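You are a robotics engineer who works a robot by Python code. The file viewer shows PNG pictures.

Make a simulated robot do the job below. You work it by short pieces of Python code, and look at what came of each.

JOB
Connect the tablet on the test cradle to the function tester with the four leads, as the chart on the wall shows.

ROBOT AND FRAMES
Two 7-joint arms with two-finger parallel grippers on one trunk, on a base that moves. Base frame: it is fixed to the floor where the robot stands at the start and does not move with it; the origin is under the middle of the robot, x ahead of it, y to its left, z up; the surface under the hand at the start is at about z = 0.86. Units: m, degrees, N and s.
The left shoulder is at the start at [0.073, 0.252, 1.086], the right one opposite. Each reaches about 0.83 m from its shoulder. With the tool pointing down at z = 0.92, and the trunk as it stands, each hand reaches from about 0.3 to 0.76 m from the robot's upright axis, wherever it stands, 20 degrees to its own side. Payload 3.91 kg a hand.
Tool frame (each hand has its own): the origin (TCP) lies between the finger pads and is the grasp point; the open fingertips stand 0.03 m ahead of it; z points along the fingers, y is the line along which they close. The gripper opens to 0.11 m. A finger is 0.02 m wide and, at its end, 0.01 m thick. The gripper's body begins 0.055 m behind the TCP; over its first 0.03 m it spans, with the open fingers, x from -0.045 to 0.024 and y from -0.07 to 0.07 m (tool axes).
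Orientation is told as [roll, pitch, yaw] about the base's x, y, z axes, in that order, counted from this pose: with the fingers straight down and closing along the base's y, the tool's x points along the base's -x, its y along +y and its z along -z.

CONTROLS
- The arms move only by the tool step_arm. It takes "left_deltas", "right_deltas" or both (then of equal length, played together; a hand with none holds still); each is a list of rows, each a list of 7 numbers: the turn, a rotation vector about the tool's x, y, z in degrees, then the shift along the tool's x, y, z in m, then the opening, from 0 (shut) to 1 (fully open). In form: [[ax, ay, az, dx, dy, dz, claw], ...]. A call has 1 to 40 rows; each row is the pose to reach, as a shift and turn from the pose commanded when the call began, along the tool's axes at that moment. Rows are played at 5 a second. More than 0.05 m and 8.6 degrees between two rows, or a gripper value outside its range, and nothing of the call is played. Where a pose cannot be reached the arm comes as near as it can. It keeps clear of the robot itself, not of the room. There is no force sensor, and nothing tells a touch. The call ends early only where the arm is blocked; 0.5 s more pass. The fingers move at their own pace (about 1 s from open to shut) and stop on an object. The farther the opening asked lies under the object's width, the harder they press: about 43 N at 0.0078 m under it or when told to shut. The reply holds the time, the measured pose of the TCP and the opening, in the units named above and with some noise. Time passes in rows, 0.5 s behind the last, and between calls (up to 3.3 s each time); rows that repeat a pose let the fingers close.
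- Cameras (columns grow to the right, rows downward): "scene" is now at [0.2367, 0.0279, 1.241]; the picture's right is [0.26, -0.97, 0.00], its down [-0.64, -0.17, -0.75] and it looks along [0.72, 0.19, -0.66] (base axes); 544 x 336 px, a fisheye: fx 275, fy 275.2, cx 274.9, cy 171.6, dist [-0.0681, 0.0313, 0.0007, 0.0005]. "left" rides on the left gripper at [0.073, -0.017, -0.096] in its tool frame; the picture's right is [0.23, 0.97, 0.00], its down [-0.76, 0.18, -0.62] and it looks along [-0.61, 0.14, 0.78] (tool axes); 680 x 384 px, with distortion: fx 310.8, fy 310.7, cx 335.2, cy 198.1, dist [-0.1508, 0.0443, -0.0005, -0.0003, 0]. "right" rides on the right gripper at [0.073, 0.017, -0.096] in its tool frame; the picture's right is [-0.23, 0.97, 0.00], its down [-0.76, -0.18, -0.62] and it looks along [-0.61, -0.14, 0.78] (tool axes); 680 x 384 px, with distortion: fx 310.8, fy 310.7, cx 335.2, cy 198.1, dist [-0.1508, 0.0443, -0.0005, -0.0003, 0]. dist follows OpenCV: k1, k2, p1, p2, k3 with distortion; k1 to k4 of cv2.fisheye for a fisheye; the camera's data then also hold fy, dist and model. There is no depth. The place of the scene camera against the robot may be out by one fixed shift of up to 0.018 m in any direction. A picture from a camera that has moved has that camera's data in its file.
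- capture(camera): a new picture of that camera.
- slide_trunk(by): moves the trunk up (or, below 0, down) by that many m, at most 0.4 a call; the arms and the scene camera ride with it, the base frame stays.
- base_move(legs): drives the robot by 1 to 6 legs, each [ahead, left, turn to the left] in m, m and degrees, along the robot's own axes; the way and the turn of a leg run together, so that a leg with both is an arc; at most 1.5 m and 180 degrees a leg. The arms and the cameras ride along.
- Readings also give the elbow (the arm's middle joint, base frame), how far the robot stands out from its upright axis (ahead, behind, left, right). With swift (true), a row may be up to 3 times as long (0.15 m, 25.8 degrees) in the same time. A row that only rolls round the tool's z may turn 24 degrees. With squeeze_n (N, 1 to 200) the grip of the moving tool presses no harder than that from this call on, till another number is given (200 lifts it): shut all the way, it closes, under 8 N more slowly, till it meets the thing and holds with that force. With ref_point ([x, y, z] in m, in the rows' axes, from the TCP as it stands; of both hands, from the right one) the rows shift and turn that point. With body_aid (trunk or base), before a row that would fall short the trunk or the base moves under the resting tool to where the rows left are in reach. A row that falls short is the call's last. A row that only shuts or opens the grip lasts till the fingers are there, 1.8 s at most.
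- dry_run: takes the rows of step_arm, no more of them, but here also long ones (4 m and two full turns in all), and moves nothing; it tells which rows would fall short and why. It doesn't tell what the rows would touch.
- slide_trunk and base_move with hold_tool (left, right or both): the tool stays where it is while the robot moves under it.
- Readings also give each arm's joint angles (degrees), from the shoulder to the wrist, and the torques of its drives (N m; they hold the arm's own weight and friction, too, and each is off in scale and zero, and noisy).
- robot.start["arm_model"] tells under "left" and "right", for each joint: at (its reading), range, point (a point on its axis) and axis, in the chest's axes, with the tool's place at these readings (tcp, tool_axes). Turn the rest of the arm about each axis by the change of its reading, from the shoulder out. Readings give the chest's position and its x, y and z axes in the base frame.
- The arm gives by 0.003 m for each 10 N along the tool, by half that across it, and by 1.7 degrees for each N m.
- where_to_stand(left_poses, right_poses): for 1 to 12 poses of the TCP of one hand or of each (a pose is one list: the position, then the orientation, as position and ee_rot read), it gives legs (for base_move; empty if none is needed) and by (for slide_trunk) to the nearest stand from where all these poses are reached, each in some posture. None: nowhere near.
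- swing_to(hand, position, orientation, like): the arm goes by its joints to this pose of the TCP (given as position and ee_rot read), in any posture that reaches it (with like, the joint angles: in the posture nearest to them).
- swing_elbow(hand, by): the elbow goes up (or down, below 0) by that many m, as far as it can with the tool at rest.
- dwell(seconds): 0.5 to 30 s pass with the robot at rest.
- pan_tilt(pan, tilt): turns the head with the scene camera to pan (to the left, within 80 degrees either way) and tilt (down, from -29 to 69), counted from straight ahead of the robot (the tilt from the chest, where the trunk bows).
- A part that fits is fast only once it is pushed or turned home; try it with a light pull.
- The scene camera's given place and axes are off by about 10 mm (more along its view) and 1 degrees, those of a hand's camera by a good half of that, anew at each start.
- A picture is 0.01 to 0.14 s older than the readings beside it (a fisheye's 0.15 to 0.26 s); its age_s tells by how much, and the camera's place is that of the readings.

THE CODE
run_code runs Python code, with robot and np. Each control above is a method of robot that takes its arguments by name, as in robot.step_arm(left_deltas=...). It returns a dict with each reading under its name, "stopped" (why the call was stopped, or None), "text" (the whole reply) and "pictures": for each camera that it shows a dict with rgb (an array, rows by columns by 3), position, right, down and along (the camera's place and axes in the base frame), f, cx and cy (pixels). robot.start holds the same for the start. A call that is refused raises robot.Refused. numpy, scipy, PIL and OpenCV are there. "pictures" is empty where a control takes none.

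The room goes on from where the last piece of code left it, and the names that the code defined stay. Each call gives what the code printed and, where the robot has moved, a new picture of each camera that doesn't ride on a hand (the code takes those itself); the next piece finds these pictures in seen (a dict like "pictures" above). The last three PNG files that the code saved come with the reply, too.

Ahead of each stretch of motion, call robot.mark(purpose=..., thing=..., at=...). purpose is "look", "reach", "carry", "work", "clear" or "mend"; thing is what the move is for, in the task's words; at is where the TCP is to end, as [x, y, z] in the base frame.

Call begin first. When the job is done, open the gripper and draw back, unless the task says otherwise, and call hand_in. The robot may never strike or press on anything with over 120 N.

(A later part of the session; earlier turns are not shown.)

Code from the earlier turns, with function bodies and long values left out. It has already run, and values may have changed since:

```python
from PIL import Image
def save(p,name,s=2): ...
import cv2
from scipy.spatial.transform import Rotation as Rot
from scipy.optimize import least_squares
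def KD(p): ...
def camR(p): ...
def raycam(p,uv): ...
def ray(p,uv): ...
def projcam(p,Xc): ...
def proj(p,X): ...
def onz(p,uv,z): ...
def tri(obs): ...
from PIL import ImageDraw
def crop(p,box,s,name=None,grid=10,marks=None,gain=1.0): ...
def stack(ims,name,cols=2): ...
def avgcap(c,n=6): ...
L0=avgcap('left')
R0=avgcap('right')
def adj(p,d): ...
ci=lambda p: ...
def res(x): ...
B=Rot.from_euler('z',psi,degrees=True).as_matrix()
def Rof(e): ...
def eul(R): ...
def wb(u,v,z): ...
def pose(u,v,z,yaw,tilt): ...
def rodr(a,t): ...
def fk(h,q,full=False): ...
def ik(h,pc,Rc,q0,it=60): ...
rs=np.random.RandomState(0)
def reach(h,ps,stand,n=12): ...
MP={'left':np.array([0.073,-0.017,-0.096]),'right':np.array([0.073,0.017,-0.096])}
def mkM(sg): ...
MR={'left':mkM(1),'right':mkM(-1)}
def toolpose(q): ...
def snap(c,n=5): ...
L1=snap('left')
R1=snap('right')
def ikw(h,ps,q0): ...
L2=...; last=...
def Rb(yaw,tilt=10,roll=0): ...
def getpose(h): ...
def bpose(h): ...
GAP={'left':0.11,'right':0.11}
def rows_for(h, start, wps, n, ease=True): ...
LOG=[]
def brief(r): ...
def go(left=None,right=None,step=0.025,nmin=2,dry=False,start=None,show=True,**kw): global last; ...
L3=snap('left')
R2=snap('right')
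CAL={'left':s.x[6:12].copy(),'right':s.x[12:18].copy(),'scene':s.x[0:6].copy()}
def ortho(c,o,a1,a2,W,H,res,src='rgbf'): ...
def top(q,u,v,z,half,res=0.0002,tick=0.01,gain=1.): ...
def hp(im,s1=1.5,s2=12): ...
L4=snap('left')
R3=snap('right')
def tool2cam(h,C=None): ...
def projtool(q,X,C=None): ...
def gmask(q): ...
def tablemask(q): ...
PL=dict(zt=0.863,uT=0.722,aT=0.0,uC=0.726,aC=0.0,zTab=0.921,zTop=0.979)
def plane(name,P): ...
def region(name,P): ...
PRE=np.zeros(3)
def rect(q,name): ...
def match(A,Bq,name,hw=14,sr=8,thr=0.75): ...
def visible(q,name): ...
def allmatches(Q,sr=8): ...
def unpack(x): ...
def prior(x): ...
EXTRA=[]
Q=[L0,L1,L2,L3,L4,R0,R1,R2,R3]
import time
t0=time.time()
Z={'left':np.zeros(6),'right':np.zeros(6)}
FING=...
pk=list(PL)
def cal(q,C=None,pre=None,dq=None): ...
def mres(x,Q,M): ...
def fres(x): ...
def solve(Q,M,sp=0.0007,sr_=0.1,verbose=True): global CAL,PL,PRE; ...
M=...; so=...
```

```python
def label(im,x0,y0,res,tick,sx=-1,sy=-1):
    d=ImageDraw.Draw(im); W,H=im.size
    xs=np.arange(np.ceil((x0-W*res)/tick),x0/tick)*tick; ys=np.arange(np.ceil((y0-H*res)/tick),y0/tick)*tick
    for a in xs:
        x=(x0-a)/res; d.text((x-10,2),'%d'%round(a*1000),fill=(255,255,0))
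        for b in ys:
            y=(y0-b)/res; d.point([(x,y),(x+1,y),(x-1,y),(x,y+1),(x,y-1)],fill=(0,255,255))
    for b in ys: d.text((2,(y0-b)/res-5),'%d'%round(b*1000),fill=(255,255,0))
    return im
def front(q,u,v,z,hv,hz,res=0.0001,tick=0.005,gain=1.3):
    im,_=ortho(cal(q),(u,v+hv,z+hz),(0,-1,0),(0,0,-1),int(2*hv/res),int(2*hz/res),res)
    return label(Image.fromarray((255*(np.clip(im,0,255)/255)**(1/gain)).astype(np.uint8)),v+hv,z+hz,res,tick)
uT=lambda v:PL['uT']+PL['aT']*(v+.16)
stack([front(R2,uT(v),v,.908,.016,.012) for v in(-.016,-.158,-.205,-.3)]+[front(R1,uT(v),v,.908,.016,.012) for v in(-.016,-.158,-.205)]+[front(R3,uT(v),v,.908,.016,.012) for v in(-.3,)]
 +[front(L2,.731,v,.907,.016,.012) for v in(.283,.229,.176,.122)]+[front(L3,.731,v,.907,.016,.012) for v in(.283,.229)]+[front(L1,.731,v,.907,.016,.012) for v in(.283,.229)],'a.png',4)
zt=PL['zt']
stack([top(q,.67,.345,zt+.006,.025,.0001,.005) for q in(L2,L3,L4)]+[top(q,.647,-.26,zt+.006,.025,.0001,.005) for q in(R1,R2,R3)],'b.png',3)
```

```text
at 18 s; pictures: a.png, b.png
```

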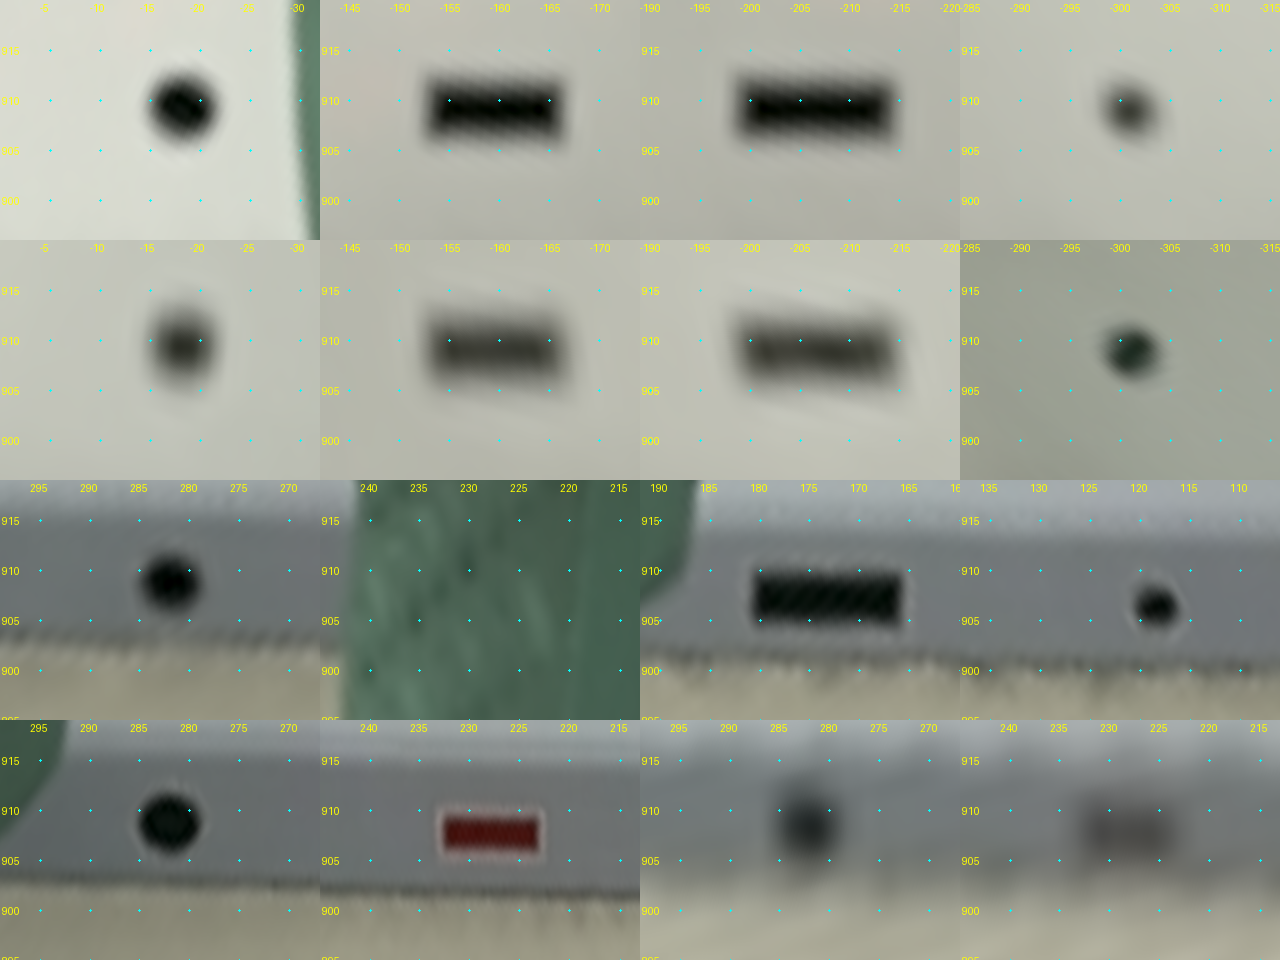

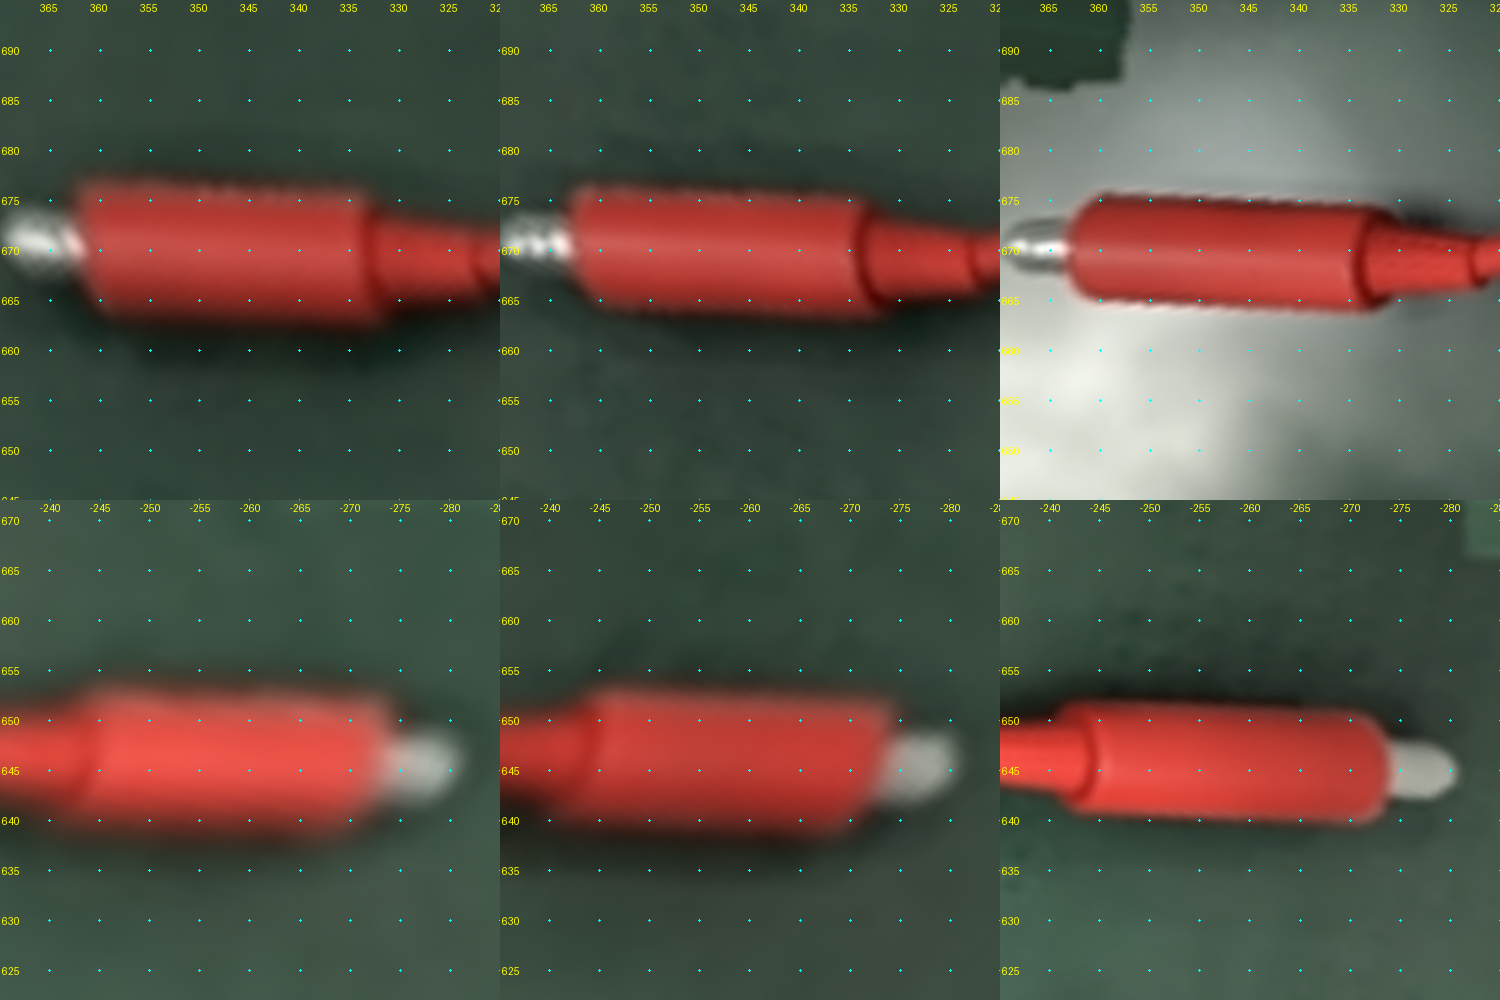

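```python
SOCK={'5V':('T',.0063,.0063),'12V':('T',.0063,.0063),'DATA1':('T',.013,.0055),'DATA2':('T',.013,.0055),'VIDEO':('T',.015,.0055),'MIC':('T',.0043,.0043),'LINE':('T',.0043,.0043),
      'tPOWER':('F',.0063,.0063),'tDATA':('F',.0095,.0035),'tVIDEO':('F',.015,.0055),'tSOUND':('F',.0043,.0043)}
for i,k in enumerate(list(SOCK)[:7]): PL['v'+k]=-.0183-.0471*i
for i,k in enumerate(list(SOCK)[7:]): PL['v'+k]=.2819-.0541*i
PL.update(zT=.9089,zF=.9087,uF=.730); pk=list(PL)
def sock(k,P=None):
    P=P or PL; v=P['v'+k]
    return np.array([P['uT']+P['aT']*(v+.16),v,P['zT']]) if SOCK[k][0]=='T' else np.array([P['uF']+P['aC']*(v-.2),v,P['zF']])
def findsock(q,k,ign=None):
    X=sock(k).copy(); c=cal(q); _,w,h=SOCK[k]; res=.0002
    if (X-c['position'])@c['along']<0.03 or c['position'][0]>.70: return None
    m=gmask(q)&q.get('mask',True); dist=np.linalg.norm(X-c['position'])
    if dist>0.47: return None
    for it in range(4):
        mg=.0022 if SOCK[k][0]=='F' else .003
        hv,hz=w/2+mg,h/2+mg; W,H=int(2*hv/res)|1,int(2*hz/res)|1
        im,uv=ortho(c,(X[0],X[1]+(W//2)*res,X[2]+(H//2)*res),(0,-1,0),(0,0,-1),W,H,res)
        if cv2.remap(m.astype(np.uint8),uv[...,0],uv[...,1],cv2.INTER_NEAREST).min()<1: return None
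        g=im.mean(2); bg=np.percentile(np.r_[g[:,0],g[:,-1],g[0],g[-1]],50); lo=np.percentile(g,3)
        if lo>0.75*bg: return None
        wgt=np.clip(((bg-g)/(bg-lo)-0.3)/0.4,0,1); ys,xs=np.mgrid[:H,:W]
        X[1]-=((wgt*xs).sum()/wgt.sum()-W//2)*res; X[2]-=((wgt*ys).sum()/wgt.sum()-H//2)*res
    area=wgt.sum()*res*res; exp=w*h*(np.pi/4 if w==h else 1)
    if np.linalg.norm(X-sock(k))>.004 or not(0.65<area/exp<(1.5 if dist<.3 else 2.5)): return None
    return proj(c,X)
USED=set()
def sockobs(q):
    q['so']={k:uv for k in SOCK if k not in q.get('used',()) for uv in[findsock(q,k)] if uv is not None}; return q['so']
def sres(c,q,P): return np.array([(proj(c,sock(k,P))-uv)/0.15 for k,uv in q['so'].items()]).reshape(-1,2)
def rob(e): n2=(e**2).sum(1,keepdims=True)+1e-9; return e*np.sqrt(2.25*np.log1p(n2/2.25)/n2)
def solve(Q,M,sp=0.0007,sr_=0.07,verbose=True,nfev=12):
    global CAL,PRE,PL
    x0=np.r_[CAL['left'],CAL['right'],PRE,[PL[k] for k in pk],np.concatenate([q.get('dq',np.zeros(6)) for q in Q])]; n0=15+len(pk)
    sw=np.tile(np.r_[[sp]*3,[np.radians(sr_)]*3],len(Q))
    def f(x):
        C,pre,P=unpack(x); e=rob(np.concatenate(mres(x,Q,M)))*0.7
        e2=rob(np.concatenate([sres(cal(q,C,pre,d),q,P) for q,d in zip(Q,x[n0:].reshape(-1,6))])/2)*2
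        return np.r_[e.ravel(),e2.ravel(),fres(x).ravel()/0.5,x[0:3]/.01,x[3:6]/.02,x[6:9]/.01,x[9:12]/.02,x[12:15]/.01,(x[15:n0]-x0[15:n0])/.02,x[n0:]/sw]
    so=least_squares(f,x0,x_scale=0.001,max_nfev=nfev)
    CAL,PRE,PL=unpack(so.x); rr=np.concatenate(mres(so.x,Q,M)); sd=np.sqrt(np.diag(np.linalg.inv(so.jac.T@so.jac)))
    for q,d in zip(Q,so.x[n0:].reshape(-1,6)): q['dq']=d.copy()
    if verbose:
        print('n',len(rr),'median',np.median(np.linalg.norm(rr,axis=1)),'cost',so.cost)
        for i,h in enumerate(('left','right')): print(h,MR[h]@CAL[h][:3]*1000,np.degrees(CAL[h][3:]))
        print('pre',PRE,{k:round(float(v),4) for k,v in PL.items()})
    return so
def allmatches(Q,sr=4,names=('tabL','tabR','tester','cradle')):
    M=[]
    for name in names:
        RR=[rect(q,name) for q in Q]
        for a in range(len(Q)):
            for b in range(a+1,len(Q)):
                if (RR[a][1]*RR[b][1]).sum()<900: continue
                m=match(RR[a],RR[b],name,sr=sr)
                if len(m):
                    if len(m)>30: m=m[rs.choice(len(m),30,replace=False)]
                    M.append((a,b,name,raycam(Q[a],m[:,:2]),raycam(Q[b],m[:,2:])))
    return M
for q in Q: sockobs(q)
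t0=time.time(); M=allmatches(Q); so=solve(Q,M); print(time.time()-t0)
for q in Q: print(q['hand'],(q['dq'][:3]*1000).round(2),np.degrees(q['dq'][3:]).round(2),{k:(e*.15).round(2).tolist() for k,e in zip(q['so'],sres(cal(q),q,PL))})
stack([front(q,PL['uC'],.2,.885,.13,.035,.0004,.01) for q in(L1,L2,L3,R0,R1,R2)],'a.png',2)
```

```text
n 921 median 0.4086036240912774 cost 99.72965715633802
left [-5.2904 -2.7071 -1.4636] [-0.302   0.1002  0.5023]
right [-4.0778 -0.2324 14.9968] [ 0.2882 -0.218   0.3826]
pre [ 0.     -0.0002 -0.0003] {'zt': 0.8587, 'uT': 0.7247, 'aT': 0.0131, 'uC': 0.7338, 'aC': 0.0138, 'zTab': 0.9192, 'fw': 0.0098, 'fo': 0.001, 'v5V': -0.0183, 'v12V': -0.0654, 'vDATA1': -0.1123, 'vDATA2': -0.1595, 'vVIDEO': -0.2065, 'vMIC': -0.2537, 'vLINE': -0.3009, 'vtPOWER': 0.2818, 'vtDATA': 0.2281, 'vtVIDEO': 0.1737, 'vtSOUND': 0.1198, 'zT': 0.9089, 'zF': 0.9089, 'uF': 0.7295}
13.337434768676758
left [0.64 0.21 0.97] [ 0.01 -0.05 -0.01] {}
left [-0.33 -0.    0.58] [-0.03  0.03  0.01] {}
left [-0.02 -0.93 -0.76] [-0.04  0.    0.01] {'tPOWER': [0.01, -0.03], 'tSOUND': [-0.01, 0.02]}
left [ 0.04  0.06 -0.23] [ 0.01 -0.   -0.03] {'tDATA': [-0.0, 0.0]}
left [ 0.27 -0.44 -0.06] [-0.01 -0.01  0.07] {}
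right [-0.64 -0.21  0.51] [ 0.02 -0.01  0.05] {}
right [ 0.19  0.62 -0.19] [-0.02  0.02 -0.01] {'5V': [-0.01, -0.06], '12V': [0.01, 0.04], 'DATA1': [0.04, -0.01], 'DATA2': [0.01, 0.01], 'VIDEO': [0.01, 0.06]}
right [ 0.64 -0.   -0.55] [-0.   -0.02 -0.  ] {'DATA1': [-0.04, -0.01], 'DATA2': [0.0, 0.02], 'VIDEO': [-0.03, -0.07], 'MIC': [-0.06, -0.04], 'LINE': [-0.03, -0.01]}
right [-0.79  0.69 -0.26] [ 0.01 -0.02 -0.03] {'MIC': [0.05, -0.01], 'LINE': [0.04, -0.0]}
at 18 s; pictures: a.png
```

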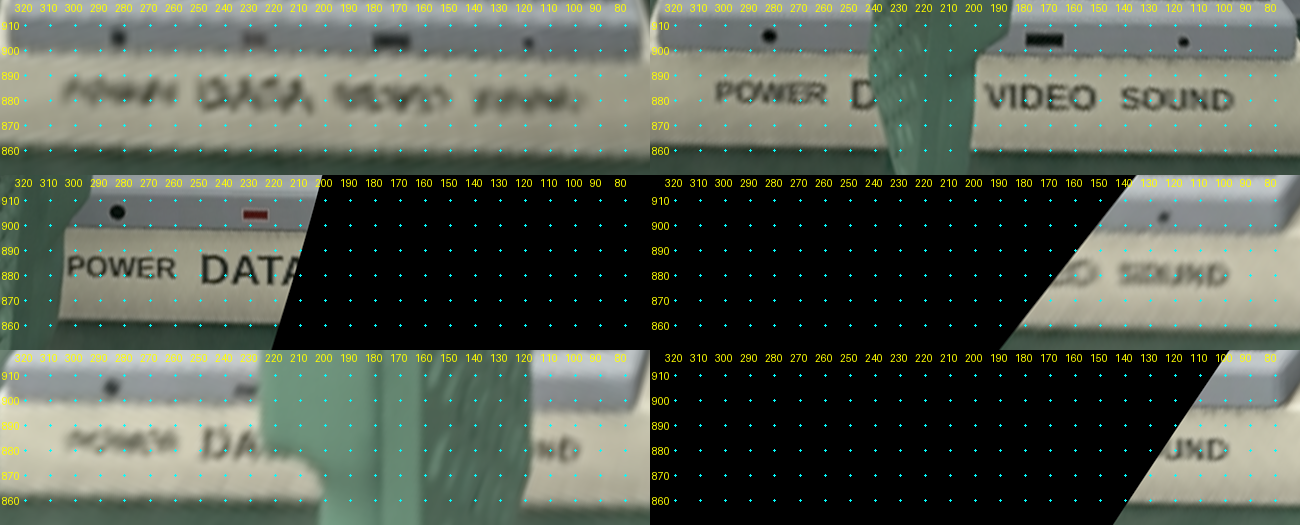

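```python
from scipy.spatial import ConvexHull
def ring(x,d,n=32): a=np.arange(n)*2*np.pi/n; return np.c_[np.full(n,x),d/2*np.cos(a),d/2*np.sin(a)]
def rectv(x,w,h): return np.array([[x,a*w/2,b*h/2] for a in(1,-1) for b in(1,-1)])
def parts(m):
    if m['kind']=='cyl':
        P=[np.r_[ring(0,m['w']),ring(-m['L'],m['w'])],np.r_[ring(0,m['wt']),ring(m['Lt']-m['ch'],m['wt']),ring(m['Lt'],m['wt']-2*m['ch'])]]
    else:
        P=[np.r_[rectv(0,m['w'],m['h']),rectv(-m['L'],m['w'],m['h'])],np.r_[rectv(0,m['wt'],m['ht']),rectv(m['Lt'],m['wt'],m['ht'])]]
    return P+[np.r_[ring(-m['L'],m['d1']),ring(-m['L']-m['Ls'],m['d2'])]]
def pR(m): return Rot.from_euler('xyz',[m['roll'],m['pitch'],m['yaw']]).as_matrix()
def pX(m,P): return P@pR(m).T+np.array([m['u'],m['v'],m['z']])
def fingerpolys(q):
    g=q['gap']/2+PL['fo']; out=[]
    for sg in(1,-1):
        P=np.array([[x,sg*y,z] for x in(-PL['fw'],PL['fw']) for y in(g,g+.012) for z in(-.04,.03)]); out.append(cv2.convexHull(projtool(q,P).astype(np.float32)))
    return out
def samples(c,m,q=None,occl='near',step=1.5):
    PP=parts(m); UV=[proj(c,pX(m,P)) for P in PP]; HH=[ConvexHull(u).vertices for u in UV]; polys=[u[h].astype(np.float32) for u,h in zip(UV,HH)]
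    occ=[]
    if q is not None and q['hand']!='scene':
        fp=fingerpolys(q); occ=fp if occl=='both' else [fp[1] if q['hand']=='left' else fp[0]]
    S=[]
    for k,(u,h) in enumerate(zip(UV,HH)):
        acc=0
        for i,j in zip(h,np.roll(h,-1)):
            d=u[j]-u[i]; l=np.linalg.norm(d)
            if l<1e-6: continue
            n=np.array([d[1],-d[0]])/l
            for s_ in np.arange(step-acc,l,step):
                p=u[i]+d*s_/l
                if any(cv2.pointPolygonTest(polys[o],(float(p[0]),float(p[1])),True)>(-1.0 if k else -0.5) for o in range(3) if o!=k): continue
                if any(cv2.pointPolygonTest(o,(float(p[0]),float(p[1])),True)>-1.5 for o in occ): continue
                if k==2 and abs(PP[k][i,0]-PP[k][j,0])<1e-6: continue
                if not(4<p[0]<675 and 4<p[1]<379): continue
                S.append((k,i,j,s_/l,p,n))
            acc=(acc+l)%step
    return S
def edges(q,S,rng):
    t=np.arange(-rng-.5,rng+.51,.25); p=np.array([s[4] for s in S]); n=np.array([s[5] for s in S]); tg=np.c_[-n[:,1],n[:,0]]
    pr=0
    for o in(-.7,0,.7):
        G=(p[:,None]+n[:,None]*t[None,:,None]+o*tg[:,None]).astype(np.float32); pr=pr+cv2.remap(q['rgbf'],G[...,0],G[...,1],cv2.INTER_CUBIC)/3
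    g=np.linalg.norm(pr[:,4:]-pr[:,:-4],axis=2); tt=t[2:-2]; gw=g*np.exp(-(tt/(1.5*rng))**2)
    i=np.clip(gw.argmax(1),1,len(tt)-2); a=np.arange(len(S)); den=g[a,i-1]-2*g[a,i]+g[a,i+1]
    off=tt[i]+np.clip(0.5*(g[a,i-1]-g[a,i+1])/np.minimum(den,-1e-6),-1,1)*.25
    return p+n*off[:,None],n,np.clip(g[a,i]/40,0,1)*(abs(tt[i])<rng-.3)
def fitplug(m,views,free,pri=None,rngs=(4,3,2,2,1.5,1.5),occl='near',tie=None):
    # views: list of (picture, camera)
    m=dict(m); m0=dict(m); pri=pri or {}
    for rng in rngs:
        D=[]
        for q,c in views:
            S=samples(c,m,q,occl)
            if len(S): D.append((c,S)+edges(q,S,rng))
        def f(x):
            mm=dict(m); mm.update(zip(free,x)); 
            if tie: tie(mm)
            PP=parts(mm); r=[]
            for c,S,e,n,w in D:
                X=np.array([PP[k][i]*(1-t)+PP[k][j]*t for k,i,j,t,_,_ in S]); r.append(((np.atleast_2d(proj(c,pX(mm,X)))-e)*n).sum(1)*w)
            r=np.concatenate(r)/0.4; r=r*np.sqrt(np.log1p(r*r+1e-12)/(r*r+1e-12))*0.6
            return np.r_[r,[(mm[k]-m0[k])/pri.get(k,.1 if k in('yaw','pitch','roll') else .004) for k in free]]
        so=least_squares(f,[m[k] for k in free],x_scale=[.02 if k in('yaw','pitch','roll') else .0005 for k in free],max_nfev=10)
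        m.update(zip(free,so.x))
        if tie: tie(m)
    sd=np.sqrt(np.diag(np.linalg.inv(so.jac.T@so.jac)))
    print({k:'%.2f±%.2f'%((np.degrees(m[k]),np.degrees(s_)) if k in('yaw','pitch','roll') else (m[k]*1000,s_*1000)) for k,s_ in zip(free,sd)},'rms %.2f'%np.sqrt(2*so.cost/len(so.fun)))
    return m
def overlay(q,c,m,size=500,pad=10,extra=None,gain=1.3,draw=True):
    UV=[proj(c,pX(m,P)) for P in parts(m)]; a=np.concatenate(UV+(extra or [])); ce=(a.min(0)+a.max(0))/2; hf=int((a.max(0)-a.min(0)).max()/2+pad); s_=max(2,size//(2*hf)); x0,y0=int(ce[0])-hf,int(ce[1])-hf
    im=crop(q,(x0,y0,x0+2*hf,y0+2*hf),s_,gain=gain); d=ImageDraw.Draw(im); T=lambda u:[tuple((p-[x0,y0]+.5)*s_) for p in u]
    if draw:
        for u in UV: h=ConvexHull(u).vertices; d.line(T(u[np.r_[h,h[0]]]),fill=(0,255,255),width=1)
        for u in extra or []: d.line(T(np.r_[u,u[:1]]),fill=(255,0,255),width=1)
    return im
zt=PL['zt']
def flat(m): m['z']=PL['zt']+(m['w'] if m['kind']=='cyl' else m['h'])/2
red=dict(kind='cyl',w=.011,L=.029,wt=.0055,Lt=.0095,ch=.001,d1=.007,d2=.0055,Ls=.01,roll=0,pitch=0,z=zt+.0055)
fr=['u','v','z','yaw','pitch','w','L','wt','Lt','d1','d2']
VL=[(q,cal(q)) for q in(L2,L3,L4)];VR=[(q,cal(q)) for q in(R1,R2,R3)]
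redL=fitplug(dict(red,u=.6704,v=.360,yaw=np.radians(87.6)),VL,fr,occl='both')
redR=fitplug(dict(red,u=.645,v=-.271,yaw=np.radians(-92.3)),VR,fr,occl='both')
stack([overlay(q,c,redL) for q,c in VL]+[overlay(q,c,redR) for q,c in VR],'a.png',3)
```

```text
{'u': '670.25±0.08', 'v': '359.65±0.22', 'z': '864.48±0.25', 'yaw': '87.46±0.23', 'pitch': '0.64±0.75', 'w': '10.89±0.09', 'L': '26.98±0.34', 'wt': '1.86±0.31', 'Lt': '9.58±0.50', 'd1': '6.75±0.61', 'd2': '5.08±0.41'} rms 0.30
{'u': '645.37±0.06', 'v': '-270.11±0.26', 'z': '864.73±0.27', 'yaw': '-92.11±0.18', 'pitch': '0.34±0.77', 'w': '11.13±0.09', 'L': '27.45±0.35', 'wt': '5.30±0.33', 'Lt': '8.93±0.35', 'd1': '7.24±0.51', 'd2': '5.12±0.34'} rms 0.22
at 18 s; pictures: a.png
```

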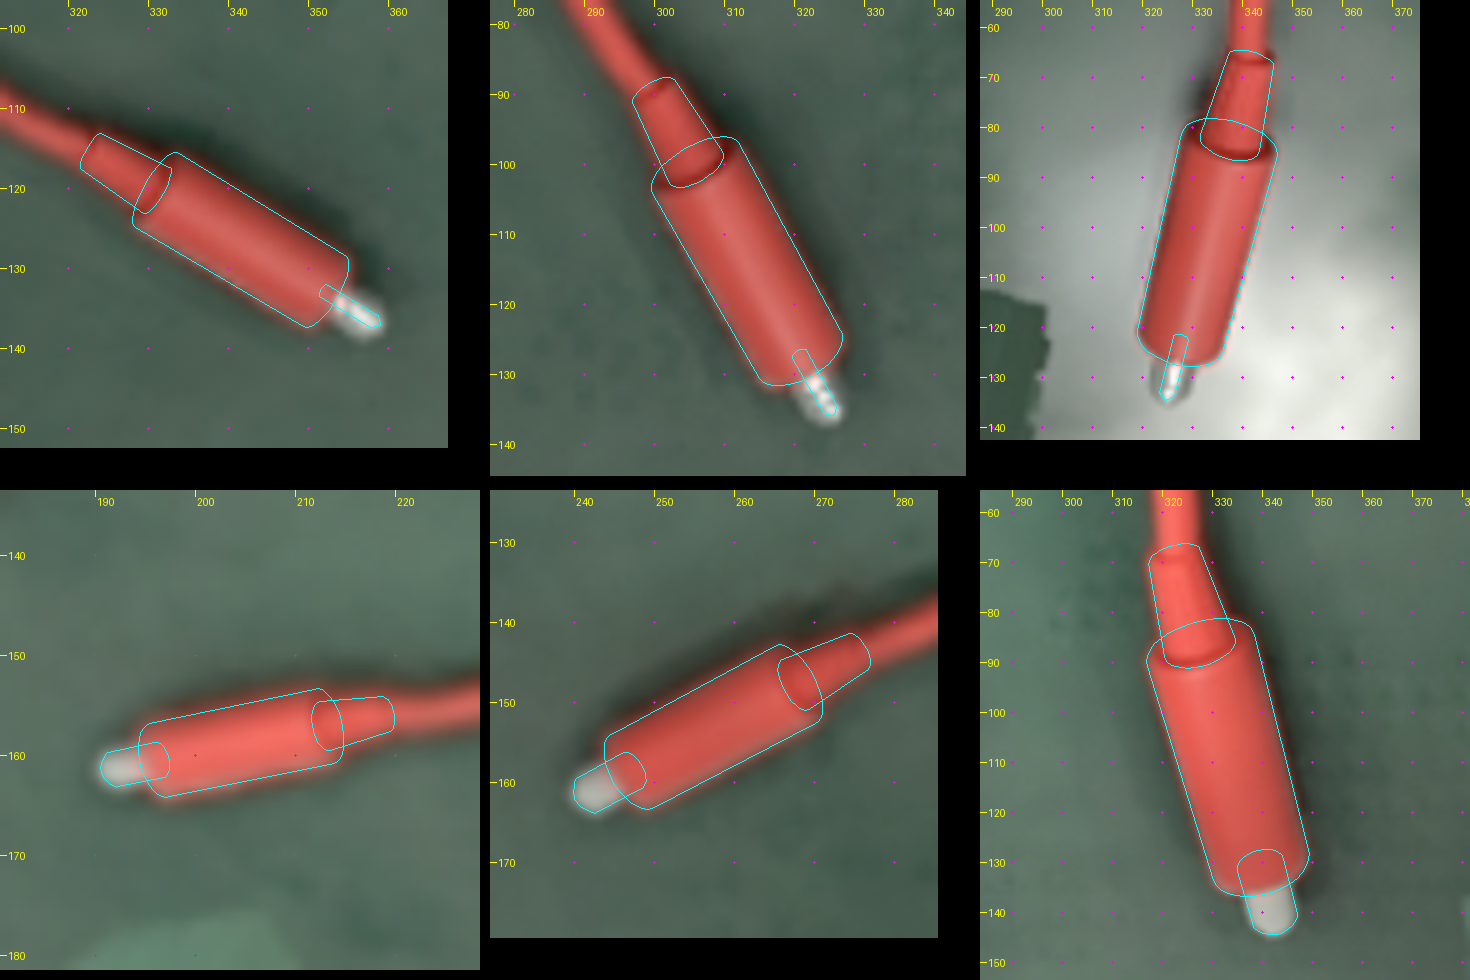

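```python
RC={}
def refrect(q,name):
    k=(id(q),name)
    if k not in RC: RC[k]=rect(q,name)
    return RC[k]
def localize(q,names=('tabL','tabR','tester','cradle'),refs=None,verbose=True,sr_=0.07):
    refs=refs or Q
    if 'dq' not in q: q['dq']=np.zeros(6)
    for it in range(2):
        sockobs(q); MM=[]
        for name in names:
            A=rect(q,name)
            if A[1].sum()<900: continue
            for b,rq in enumerate(refs):
                if rq is q: continue
                Bq=refrect(rq,name)
                if (A[1]*Bq[1]).sum()<900: continue
                m=match(A,Bq,name,sr=5)
                if len(m):
                    if len(m)>30: m=m[rs.choice(len(m),30,replace=False)]
                    n,d0=plane(name,PL); c=cal(rq); D=np.atleast_2d(ray(c,m[:,2:])); tb=(d0-c['position']@n)/(D@n)
                    MM.append((name,raycam(q,m[:,:2]),c['position']+D*tb[:,None],D,tb))
        def rr(d):
            c=cal(q,dq=d); R=camR(c); r=[np.zeros((0,3))]
            for name,da,X,D,tb in MM:
                n,d0=plane(name,PL); A_=da@R.T; ta=(d0-c['position']@n)/(A_@n); e=c['position']+A_*ta[:,None]-X
                far=np.where((ta>tb)[:,None],A_,D); e=e-far*(e*far).sum(1,keepdims=True)
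                r.append(e/(np.hypot(ta,tb)[:,None]/310.8)/(0.4 if name.startswith('tab') else 0.2))
            return np.concatenate(r),sres(c,q,PL)
        def f(d):
            e,e2=rr(d); return np.r_[rob(e).ravel()*.7,rob(e2/2).ravel()*2,d[:3]/.0008,d[3:]/np.radians(sr_)]
        so=least_squares(f,q['dq'],x_scale=.001,max_nfev=20); q['dq']=so.x
    sd=np.sqrt(np.diag(np.linalg.inv(so.jac.T@so.jac))); e,e2=rr(so.x); cnt={}
    for m in MM: cnt[m[0]]=cnt.get(m[0],0)+len(m[1])
    q['sd']=sd
    if verbose: print(q['hand'],'dq',(so.x[:3]*1000).round(2),np.degrees(so.x[3:]).round(2),'sd',(sd[:3]*1000).round(2),cnt,'med %.2f'%(np.median(np.linalg.norm(e,axis=1)) if len(e) else 0),{k:(a*.15).round(2).tolist() for k,a in zip(q['so'],e2)})
    return q
def look(h,n=5,**kw):
    q=snap(h,n); q['gap']=last[h+'_finger_gap']; q['used']=set(USED); return localize(q,**kw)
def truetool(q):
    d=q.get('dq',np.zeros(6)); return q['tp']@B+d[:3],Rot.from_rotvec(d[3:]).as_matrix()@B.T@q['tR']
def grasp_wp(m,q,back=.014,clear=.0007,tilt=10,gap=.03):
    dr=np.array([np.cos(m['yaw']),np.sin(m['yaw'])]); t=np.radians(tilt)
    p=np.r_[np.array([m['u'],m['v']])-dr*(back+.03*np.sin(t)),PL['zt']+clear+.03*np.cos(t)+.01*np.sin(t)]-q['dq'][:3]
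    return (*p,np.degrees(m['yaw']),tilt,0,gap)
for m in(redL,redR): m.update(w=.011,L=.0277,wt=.0055,Lt=.0093,d1=.007,d2=.0051,pitch=0); flat(m)
redL=fitplug(redL,VL,['u','v','yaw'],occl='both',rngs=(1.5,1.5)); redR=fitplug(redR,VR,['u','v','yaw'],occl='both',rngs=(1.5,1.5))
gL=grasp_wp(redL,L4,clear=.001); gR=grasp_wp(redR,R3,clear=.001); print(np.array(gL),np.array(gR))
robot.mark(purpose="reach",thing="red lead, both plugs",at=[float(a) for a in wb(*gR[:3])])
go(left=[gL],right=[gR],step=.01)
L5=look('left');R4=look('right');save(L5,'left.png');save(R4,'right.png')
for q,m in((L5,redL),(R4,redR)):
    p,R=truetool(q); print('corner clearance',(p+R@[.01,0,.03])[2]-PL['zt'],'plug front in tool',R.T@(pX(m,np.zeros(3))-p),R.T@pR(m)[:,0])
```

```text
{'u': '670.27±0.07', 'v': '359.87±0.17', 'yaw': '87.68±0.20'} rms 0.36
{'u': '645.36±0.07', 'v': '-270.37±0.14', 'yaw': '-92.02±0.19'} rms 0.38
[ 0.6692  0.3411  0.891  87.6781 10.      0.      0.03  ] [  0.6468  -0.2519   0.8912 -92.0245  10.       0.       0.03  ]
t 20.2 stopped None
  left [ 0.6695  0.3412  0.8912 87.3392 10.2657 -0.077 ] gap 0.0301 q [122, 39, -93, 69, -98, 93, -63] tau [19.33, -0.28, 7.98, 0.03, -0.14, 0.05, 0.11]
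  right [  0.6472  -0.2511   0.8912 -91.8683   9.8648  -0.0718] gap 0.0298 q [129, 32, -105, 78, -87, 89, -43] tau [20.26, -0.8, 7.3, -0.89, 0.1, 0.03, -0.02]
left dq [-0.12 -0.01 -0.71] [ 0.02 -0.    0.05] sd [0.1  0.11 0.13] {'tabL': 71, 'cradle': 6} med 0.65 {}
right dq [-0.93 -0.24 -0.98] [ 0.    0.01 -0.01] sd [0.19 0.27 0.15] {'tabR': 12, 'tester': 11} med 0.50 {'MIC': [-0.03, 0.04]}
corner clearance 0.0005567144283502579 plug front in tool [-0.0137  0.      0.0293] [-0.9839  0.0053  0.1786]
corner clearance 0.00034772236276936486 plug front in tool [-0.0143 -0.0003  0.029 ] [-0.9852 -0.0023  0.1713]
at 20 s; pictures: scene, left.png, right.png
```

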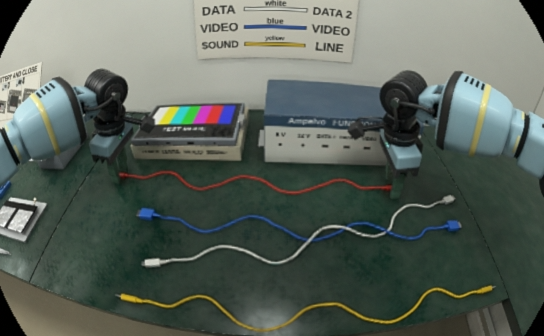

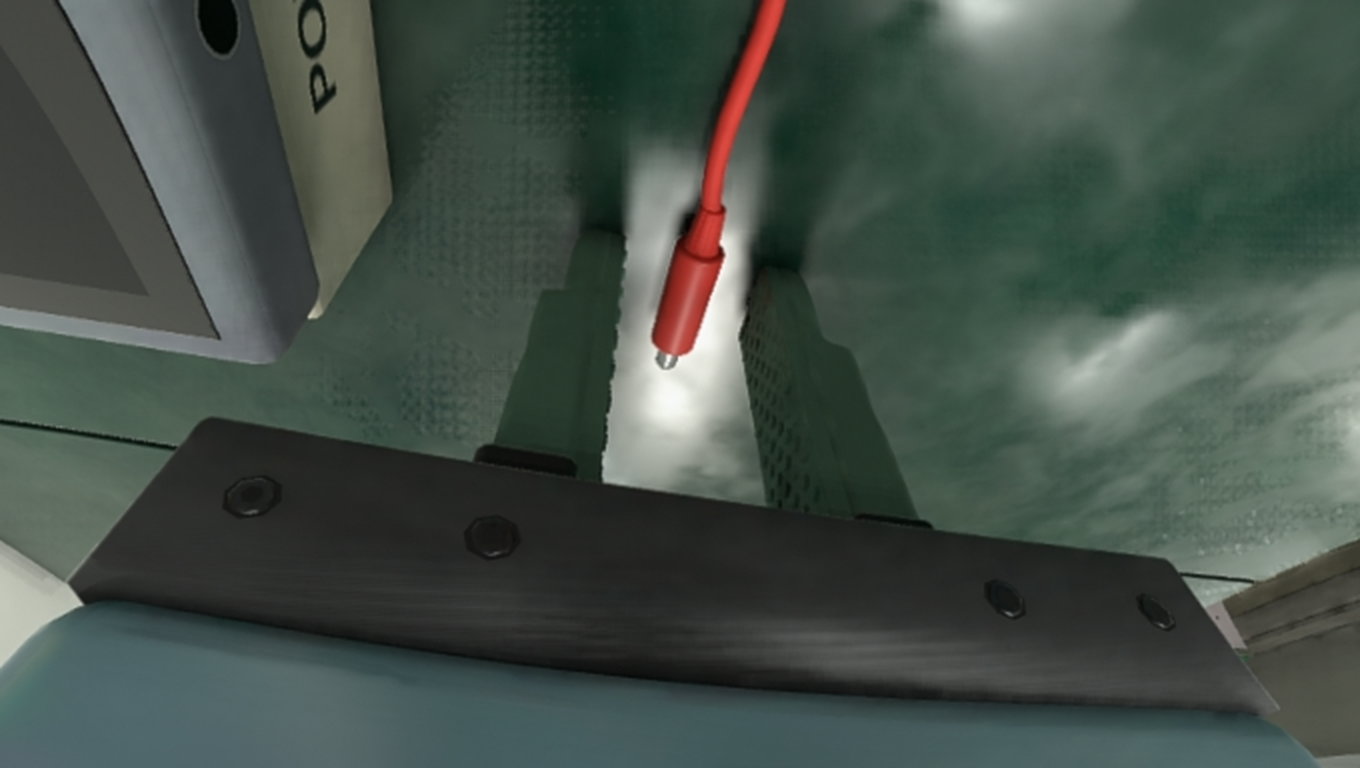

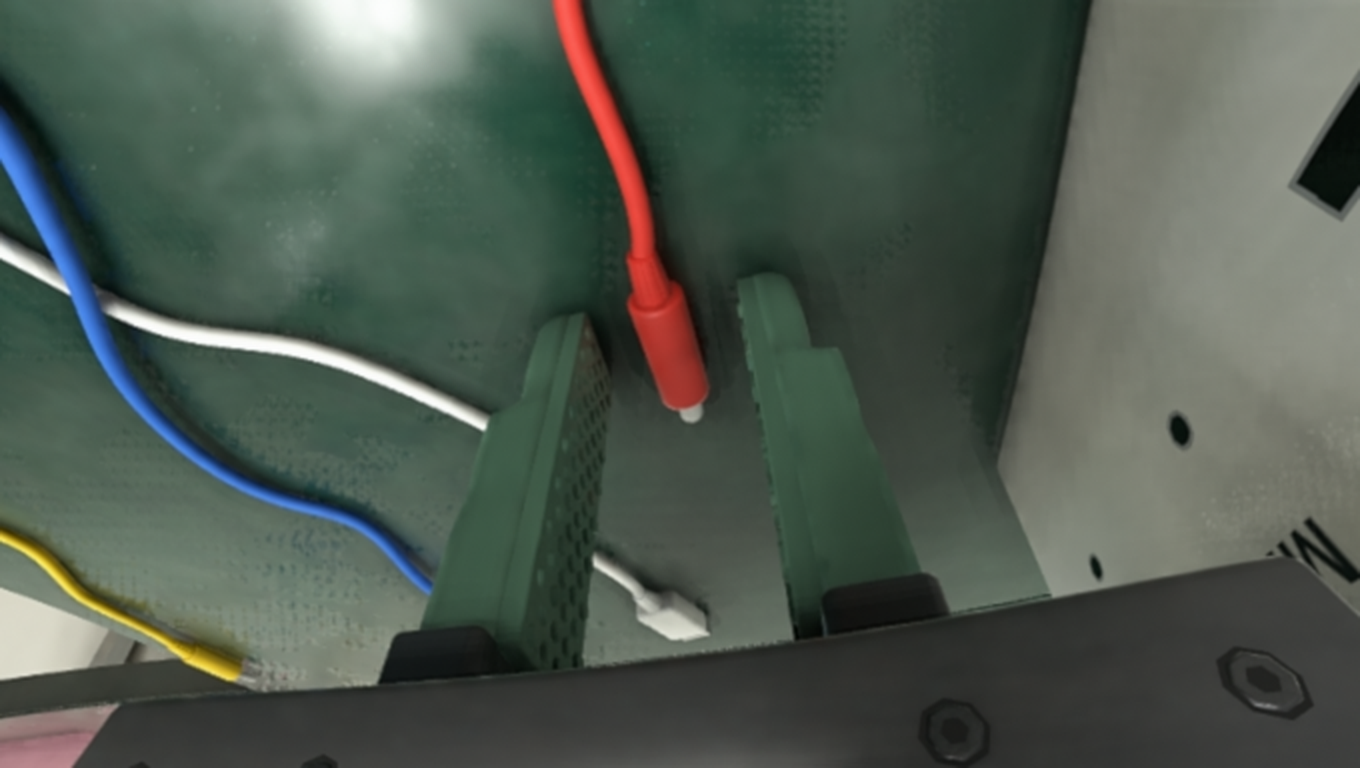

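```python
def grip(left=None,right=None,**kw):
    global last
    a={h+'_deltas':[[0,0,0,0,0,0,g/0.11]] for h,g in(('left',left),('right',right)) if g is not None}
    r=robot.step_arm(**a,**kw); last=r; LOG.append(r)
    for h,g in(('left',left),('right',right)):
        if g is not None: GAP[h]=g
    brief(r); return r
redL=fitplug(redL,[(L5,cal(L5))],['u','v','yaw'],occl='both',rngs=(2,1.5)); redR=fitplug(redR,[(R4,cal(R4))],['u','v','yaw'],occl='both',rngs=(2,1.5))
def intool(m,q):
    p,R=truetool(q); mm=dict(m); mm['u'],mm['v'],mm['z']=R.T@(pX(m,np.zeros(3))-p)
    F=np.diag([-1.,1,-1])  # work in a frame with x ahead, y left, z up of the tool
    mm['u'],mm['v'],mm['z']=F@np.array([mm['u'],mm['v'],mm['z']]); mm['roll'],mm['pitch'],mm['yaw']=Rot.from_matrix(F@R.T@pR(m)).as_euler('xyz'); return mm
def toolcam(q):
    F=np.diag([-1.,1,-1]); p,R=tool2cam(q['hand']); c=dict(q); c['position']=F@p; c['right'],c['down'],c['along']=(F@R).T; return c
def inworld(mm,q=None,pr=None):
    p,R=pr or truetool(q); F=np.diag([-1.,1,-1]); m=dict(mm); m['u'],m['v'],m['z']=p+R@F@pX(mm,np.zeros(3)); m['roll'],m['pitch'],m['yaw']=Rot.from_matrix(R@F@pR(mm)).as_euler('xyz'); return m
def pm(m): return np.r_[np.array([m['u'],m['v'],m['z']])*1000,np.degrees([m['yaw'],m['pitch'],m['roll']])].round(2)
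HAND={'left':intool(redL,L5),'right':intool(redR,R4)}
for h in HAND: print(pm(HAND[h]))
grip(left=0,right=0)
L6=look('left');R5=look('right')
ims=[]
for q in(L6,R5):
    h=q['hand']; ims.append(overlay(q,toolcam(q),HAND[h],700))
    m=fitplug(HAND[h],[(q,toolcam(q))],['u','v','yaw'],rngs=(3,2,1.5)); ims.append(overlay(q,toolcam(q),m,700)); print(pm(inworld(m,q)))
stack(ims,'a.png',2)
```

```text
{'u': '670.20±0.07', 'v': '359.79±0.16', 'yaw': '87.54±0.19'} rms 0.42
{'u': '645.50±0.06', 'v': '-270.65±0.14', 'yaw': '-92.20±0.18'} rms 0.37
[ 13.65   0.09 -29.27   0.17  10.29   0.11]
[ 14.57  -0.13 -29.04  -0.32   9.86   0.02]
t 20.7 stopped None
  left [ 0.6694  0.3412  0.8912 87.3403 10.2677 -0.0776] gap 0.0093 q [122, 39, -93, 69, -98, 93, -63] tau [19.3, -0.73, 8.21, -0.41, -0.2, 0.05, 0.07]
  right [  0.6472  -0.2511   0.8913 -91.8589   9.8662  -0.0901] gap 0.0093 q [129, 32, -105, 78, -87, 89, -43] tau [20.68, 0.39, 7.05, -0.53, 0.0, 0.08, 0.04]
left dq [-0.09 -0.01 -0.7 ] [0.03 0.01 0.05] sd [0.09 0.11 0.13] {'tabL': 77, 'cradle': 6} med 0.66 {}
right dq [-0.91 -0.16 -1.04] [ 0.01 -0.01 -0.01] sd [0.14 0.2  0.12] {'tabR': 15, 'tester': 11} med 0.45 {'MIC': [-0.04, 0.02]}
{'u': '14.20±0.17', 'v': '-0.13±0.10', 'yaw': '-0.42±0.25'} rms 0.37
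[670.37 360.35 864.27  86.97  -0.01   0.11]
{'u': '14.86±0.13', 'v': '-0.06±0.09', 'yaw': '-0.24±0.24'} rms 0.40
[ 645.57 -270.85  864.15  -92.12    0.     -0.02]
at 21 s; pictures: scene, a.png
```

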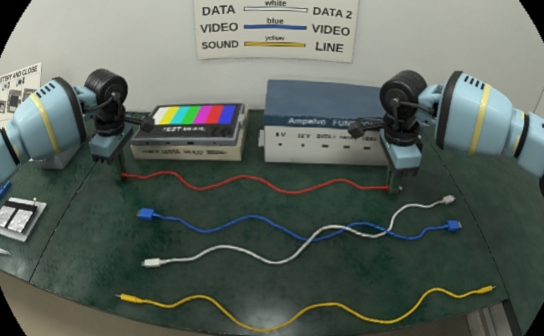

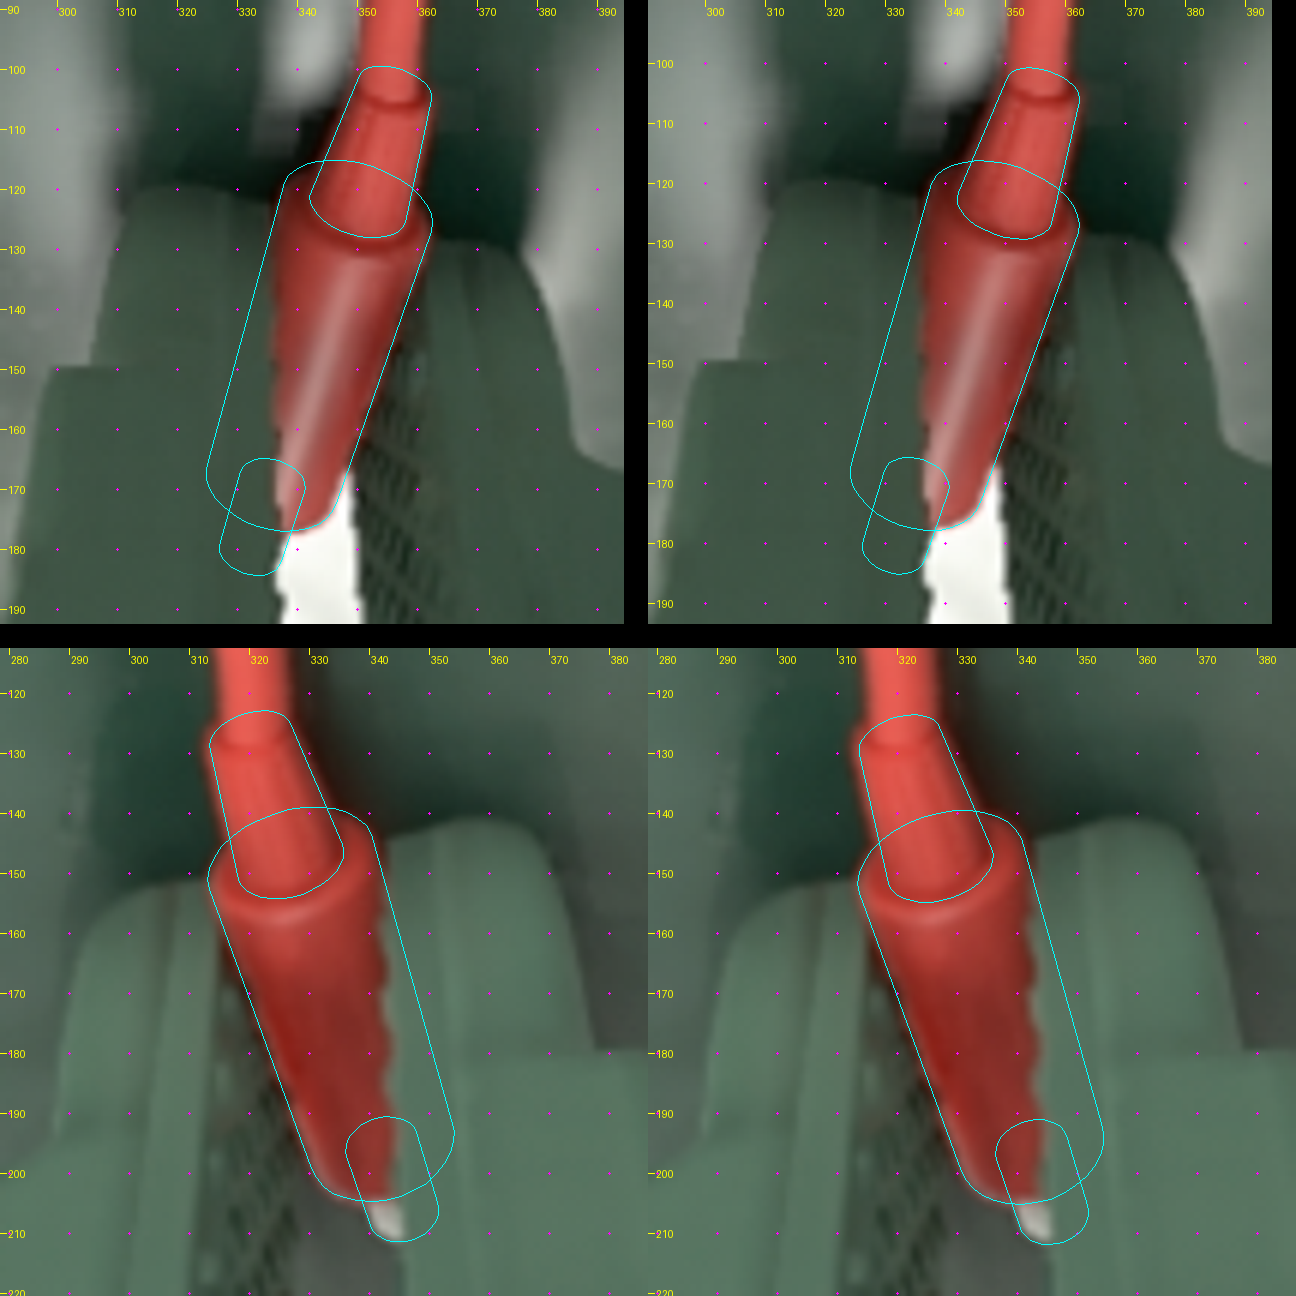

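```python
F_=np.diag([-1.,1,-1])
def insert_pose(h,k,d,dv=0,dz=0,mm=None):
    # true tool pose (bench frame) with the plug's tip d before the face of socket k
    mm=mm or HAND[h]; a=PL['aT']; yaw=-np.arctan(a); Rp=Rot.from_euler('z',yaw).as_matrix()
    R=Rp@pR(mm).T@F_; front=sock(k)+Rp@np.array([-d-mm['Lt'],dv,dz]); p=front-R@F_@pX(mm,np.zeros(3))
    e=eul(R); return np.r_[p,e[2],-e[1],e[0]]
def insert_wp(h,k,d,q=None,gap=0,**kw):
    w=insert_pose(h,k,d,**kw)
    if q is not None: w[:3]-=q['dq'][:3]
    return tuple(np.r_[w,gap])
def shift(q1,q2,c,hw=8):
    g1=q1['rgbf'];g2=q2['rgbf']; x,y=int(round(c[0])),int(round(c[1])); 
    f=lambda g:cv2.resize(g[y-hw-6:y+hw+7,x-hw-6:x+hw+7],None,fx=8,fy=8,interpolation=cv2.INTER_CUBIC)
    n=cv2.matchTemplate(f(g2),f(g1)[48:-48,48:-48],cv2.TM_CCOEFF_NORMED); j,i=np.unravel_index(n.argmax(),n.shape); return (i-48)/8,(j-48)/8,round(float(n.max()),2)
print(shift(L5,L6,(352,122),7),shift(R4,R5,(325,148),7))
for h in HAND: HAND[h].update(v=0,yaw=0,roll=0)
pL=insert_wp('left','tPOWER',.015);pRr=insert_wp('right','5V',.015); print(np.array(pL),np.array(pRr))
robot.mark(purpose="carry",thing="red lead to POWER and 5 V",at=[float(a) for a in wb(*pRr[:3])])
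go(left=[(.668,.339,.925,82,10,0,0),(.662,.312,.945,35,10,0,0),pL],right=[(.645,-.24,.935,-80,10,0,0),(.638,-.16,.955,-32,10,0,0),(.655,-.055,.945,-4,10,0,0),pRr],step=.025)
L7=look('left');R6=look('right');save(L7,'left.png');save(R6,'right.png')
```

```text
(np.float64(-0.5), np.float64(0.375), 0.92) (np.float64(0.25), np.float64(-0.125), 0.96)
[ 0.6877  0.2824  0.9353 -0.7503 10.2871  0.      0.    ] [ 0.6829 -0.0177  0.935  -0.7503  9.8645  0.      0.    ]
t 25.2 stopped None
  left [ 0.6886  0.2809  0.9338 -0.5041 10.4431  0.0346] gap 0.0093 q [126, 39, -90, 75, -94, 85, -145] tau [18.97, -1.31, 8.96, -0.18, -0.26, -0.24, 0.11]
  right [ 0.685  -0.017   0.934  -0.9759  9.6803 -0.2481] gap 0.0093 q [129, 3, -96, 57, -88, 84, -125] tau [22.81, 1.3, 6.35, -0.22, 0.0, -0.33, 0.02]
left dq [-0.06  1.26  0.47] [-0.04 -0.04  0.  ] sd [0.11 0.09 0.09] {'tabL': 37, 'cradle': 44} med 0.52 {'tDATA': [0.1, -0.08], 'tVIDEO': [-0.42, -0.14], 'tSOUND': [-0.03, 0.05]}
right dq [-0.93 -0.49 -0.06] [-0.02 -0.08  0.04] sd [0.04 0.08 0.06] {'tabL': 3, 'tabR': 18, 'tester': 102, 'cradle': 42} med 0.63 {'DATA1': [0.14, -0.02], 'DATA2': [0.15, 0.06], 'VIDEO': [0.11, -0.08], 'MIC': [0.13, -0.08], 'tSOUND': [-0.14, 0.04]}
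at 25 s; pictures: scene, left.png, right.png
```

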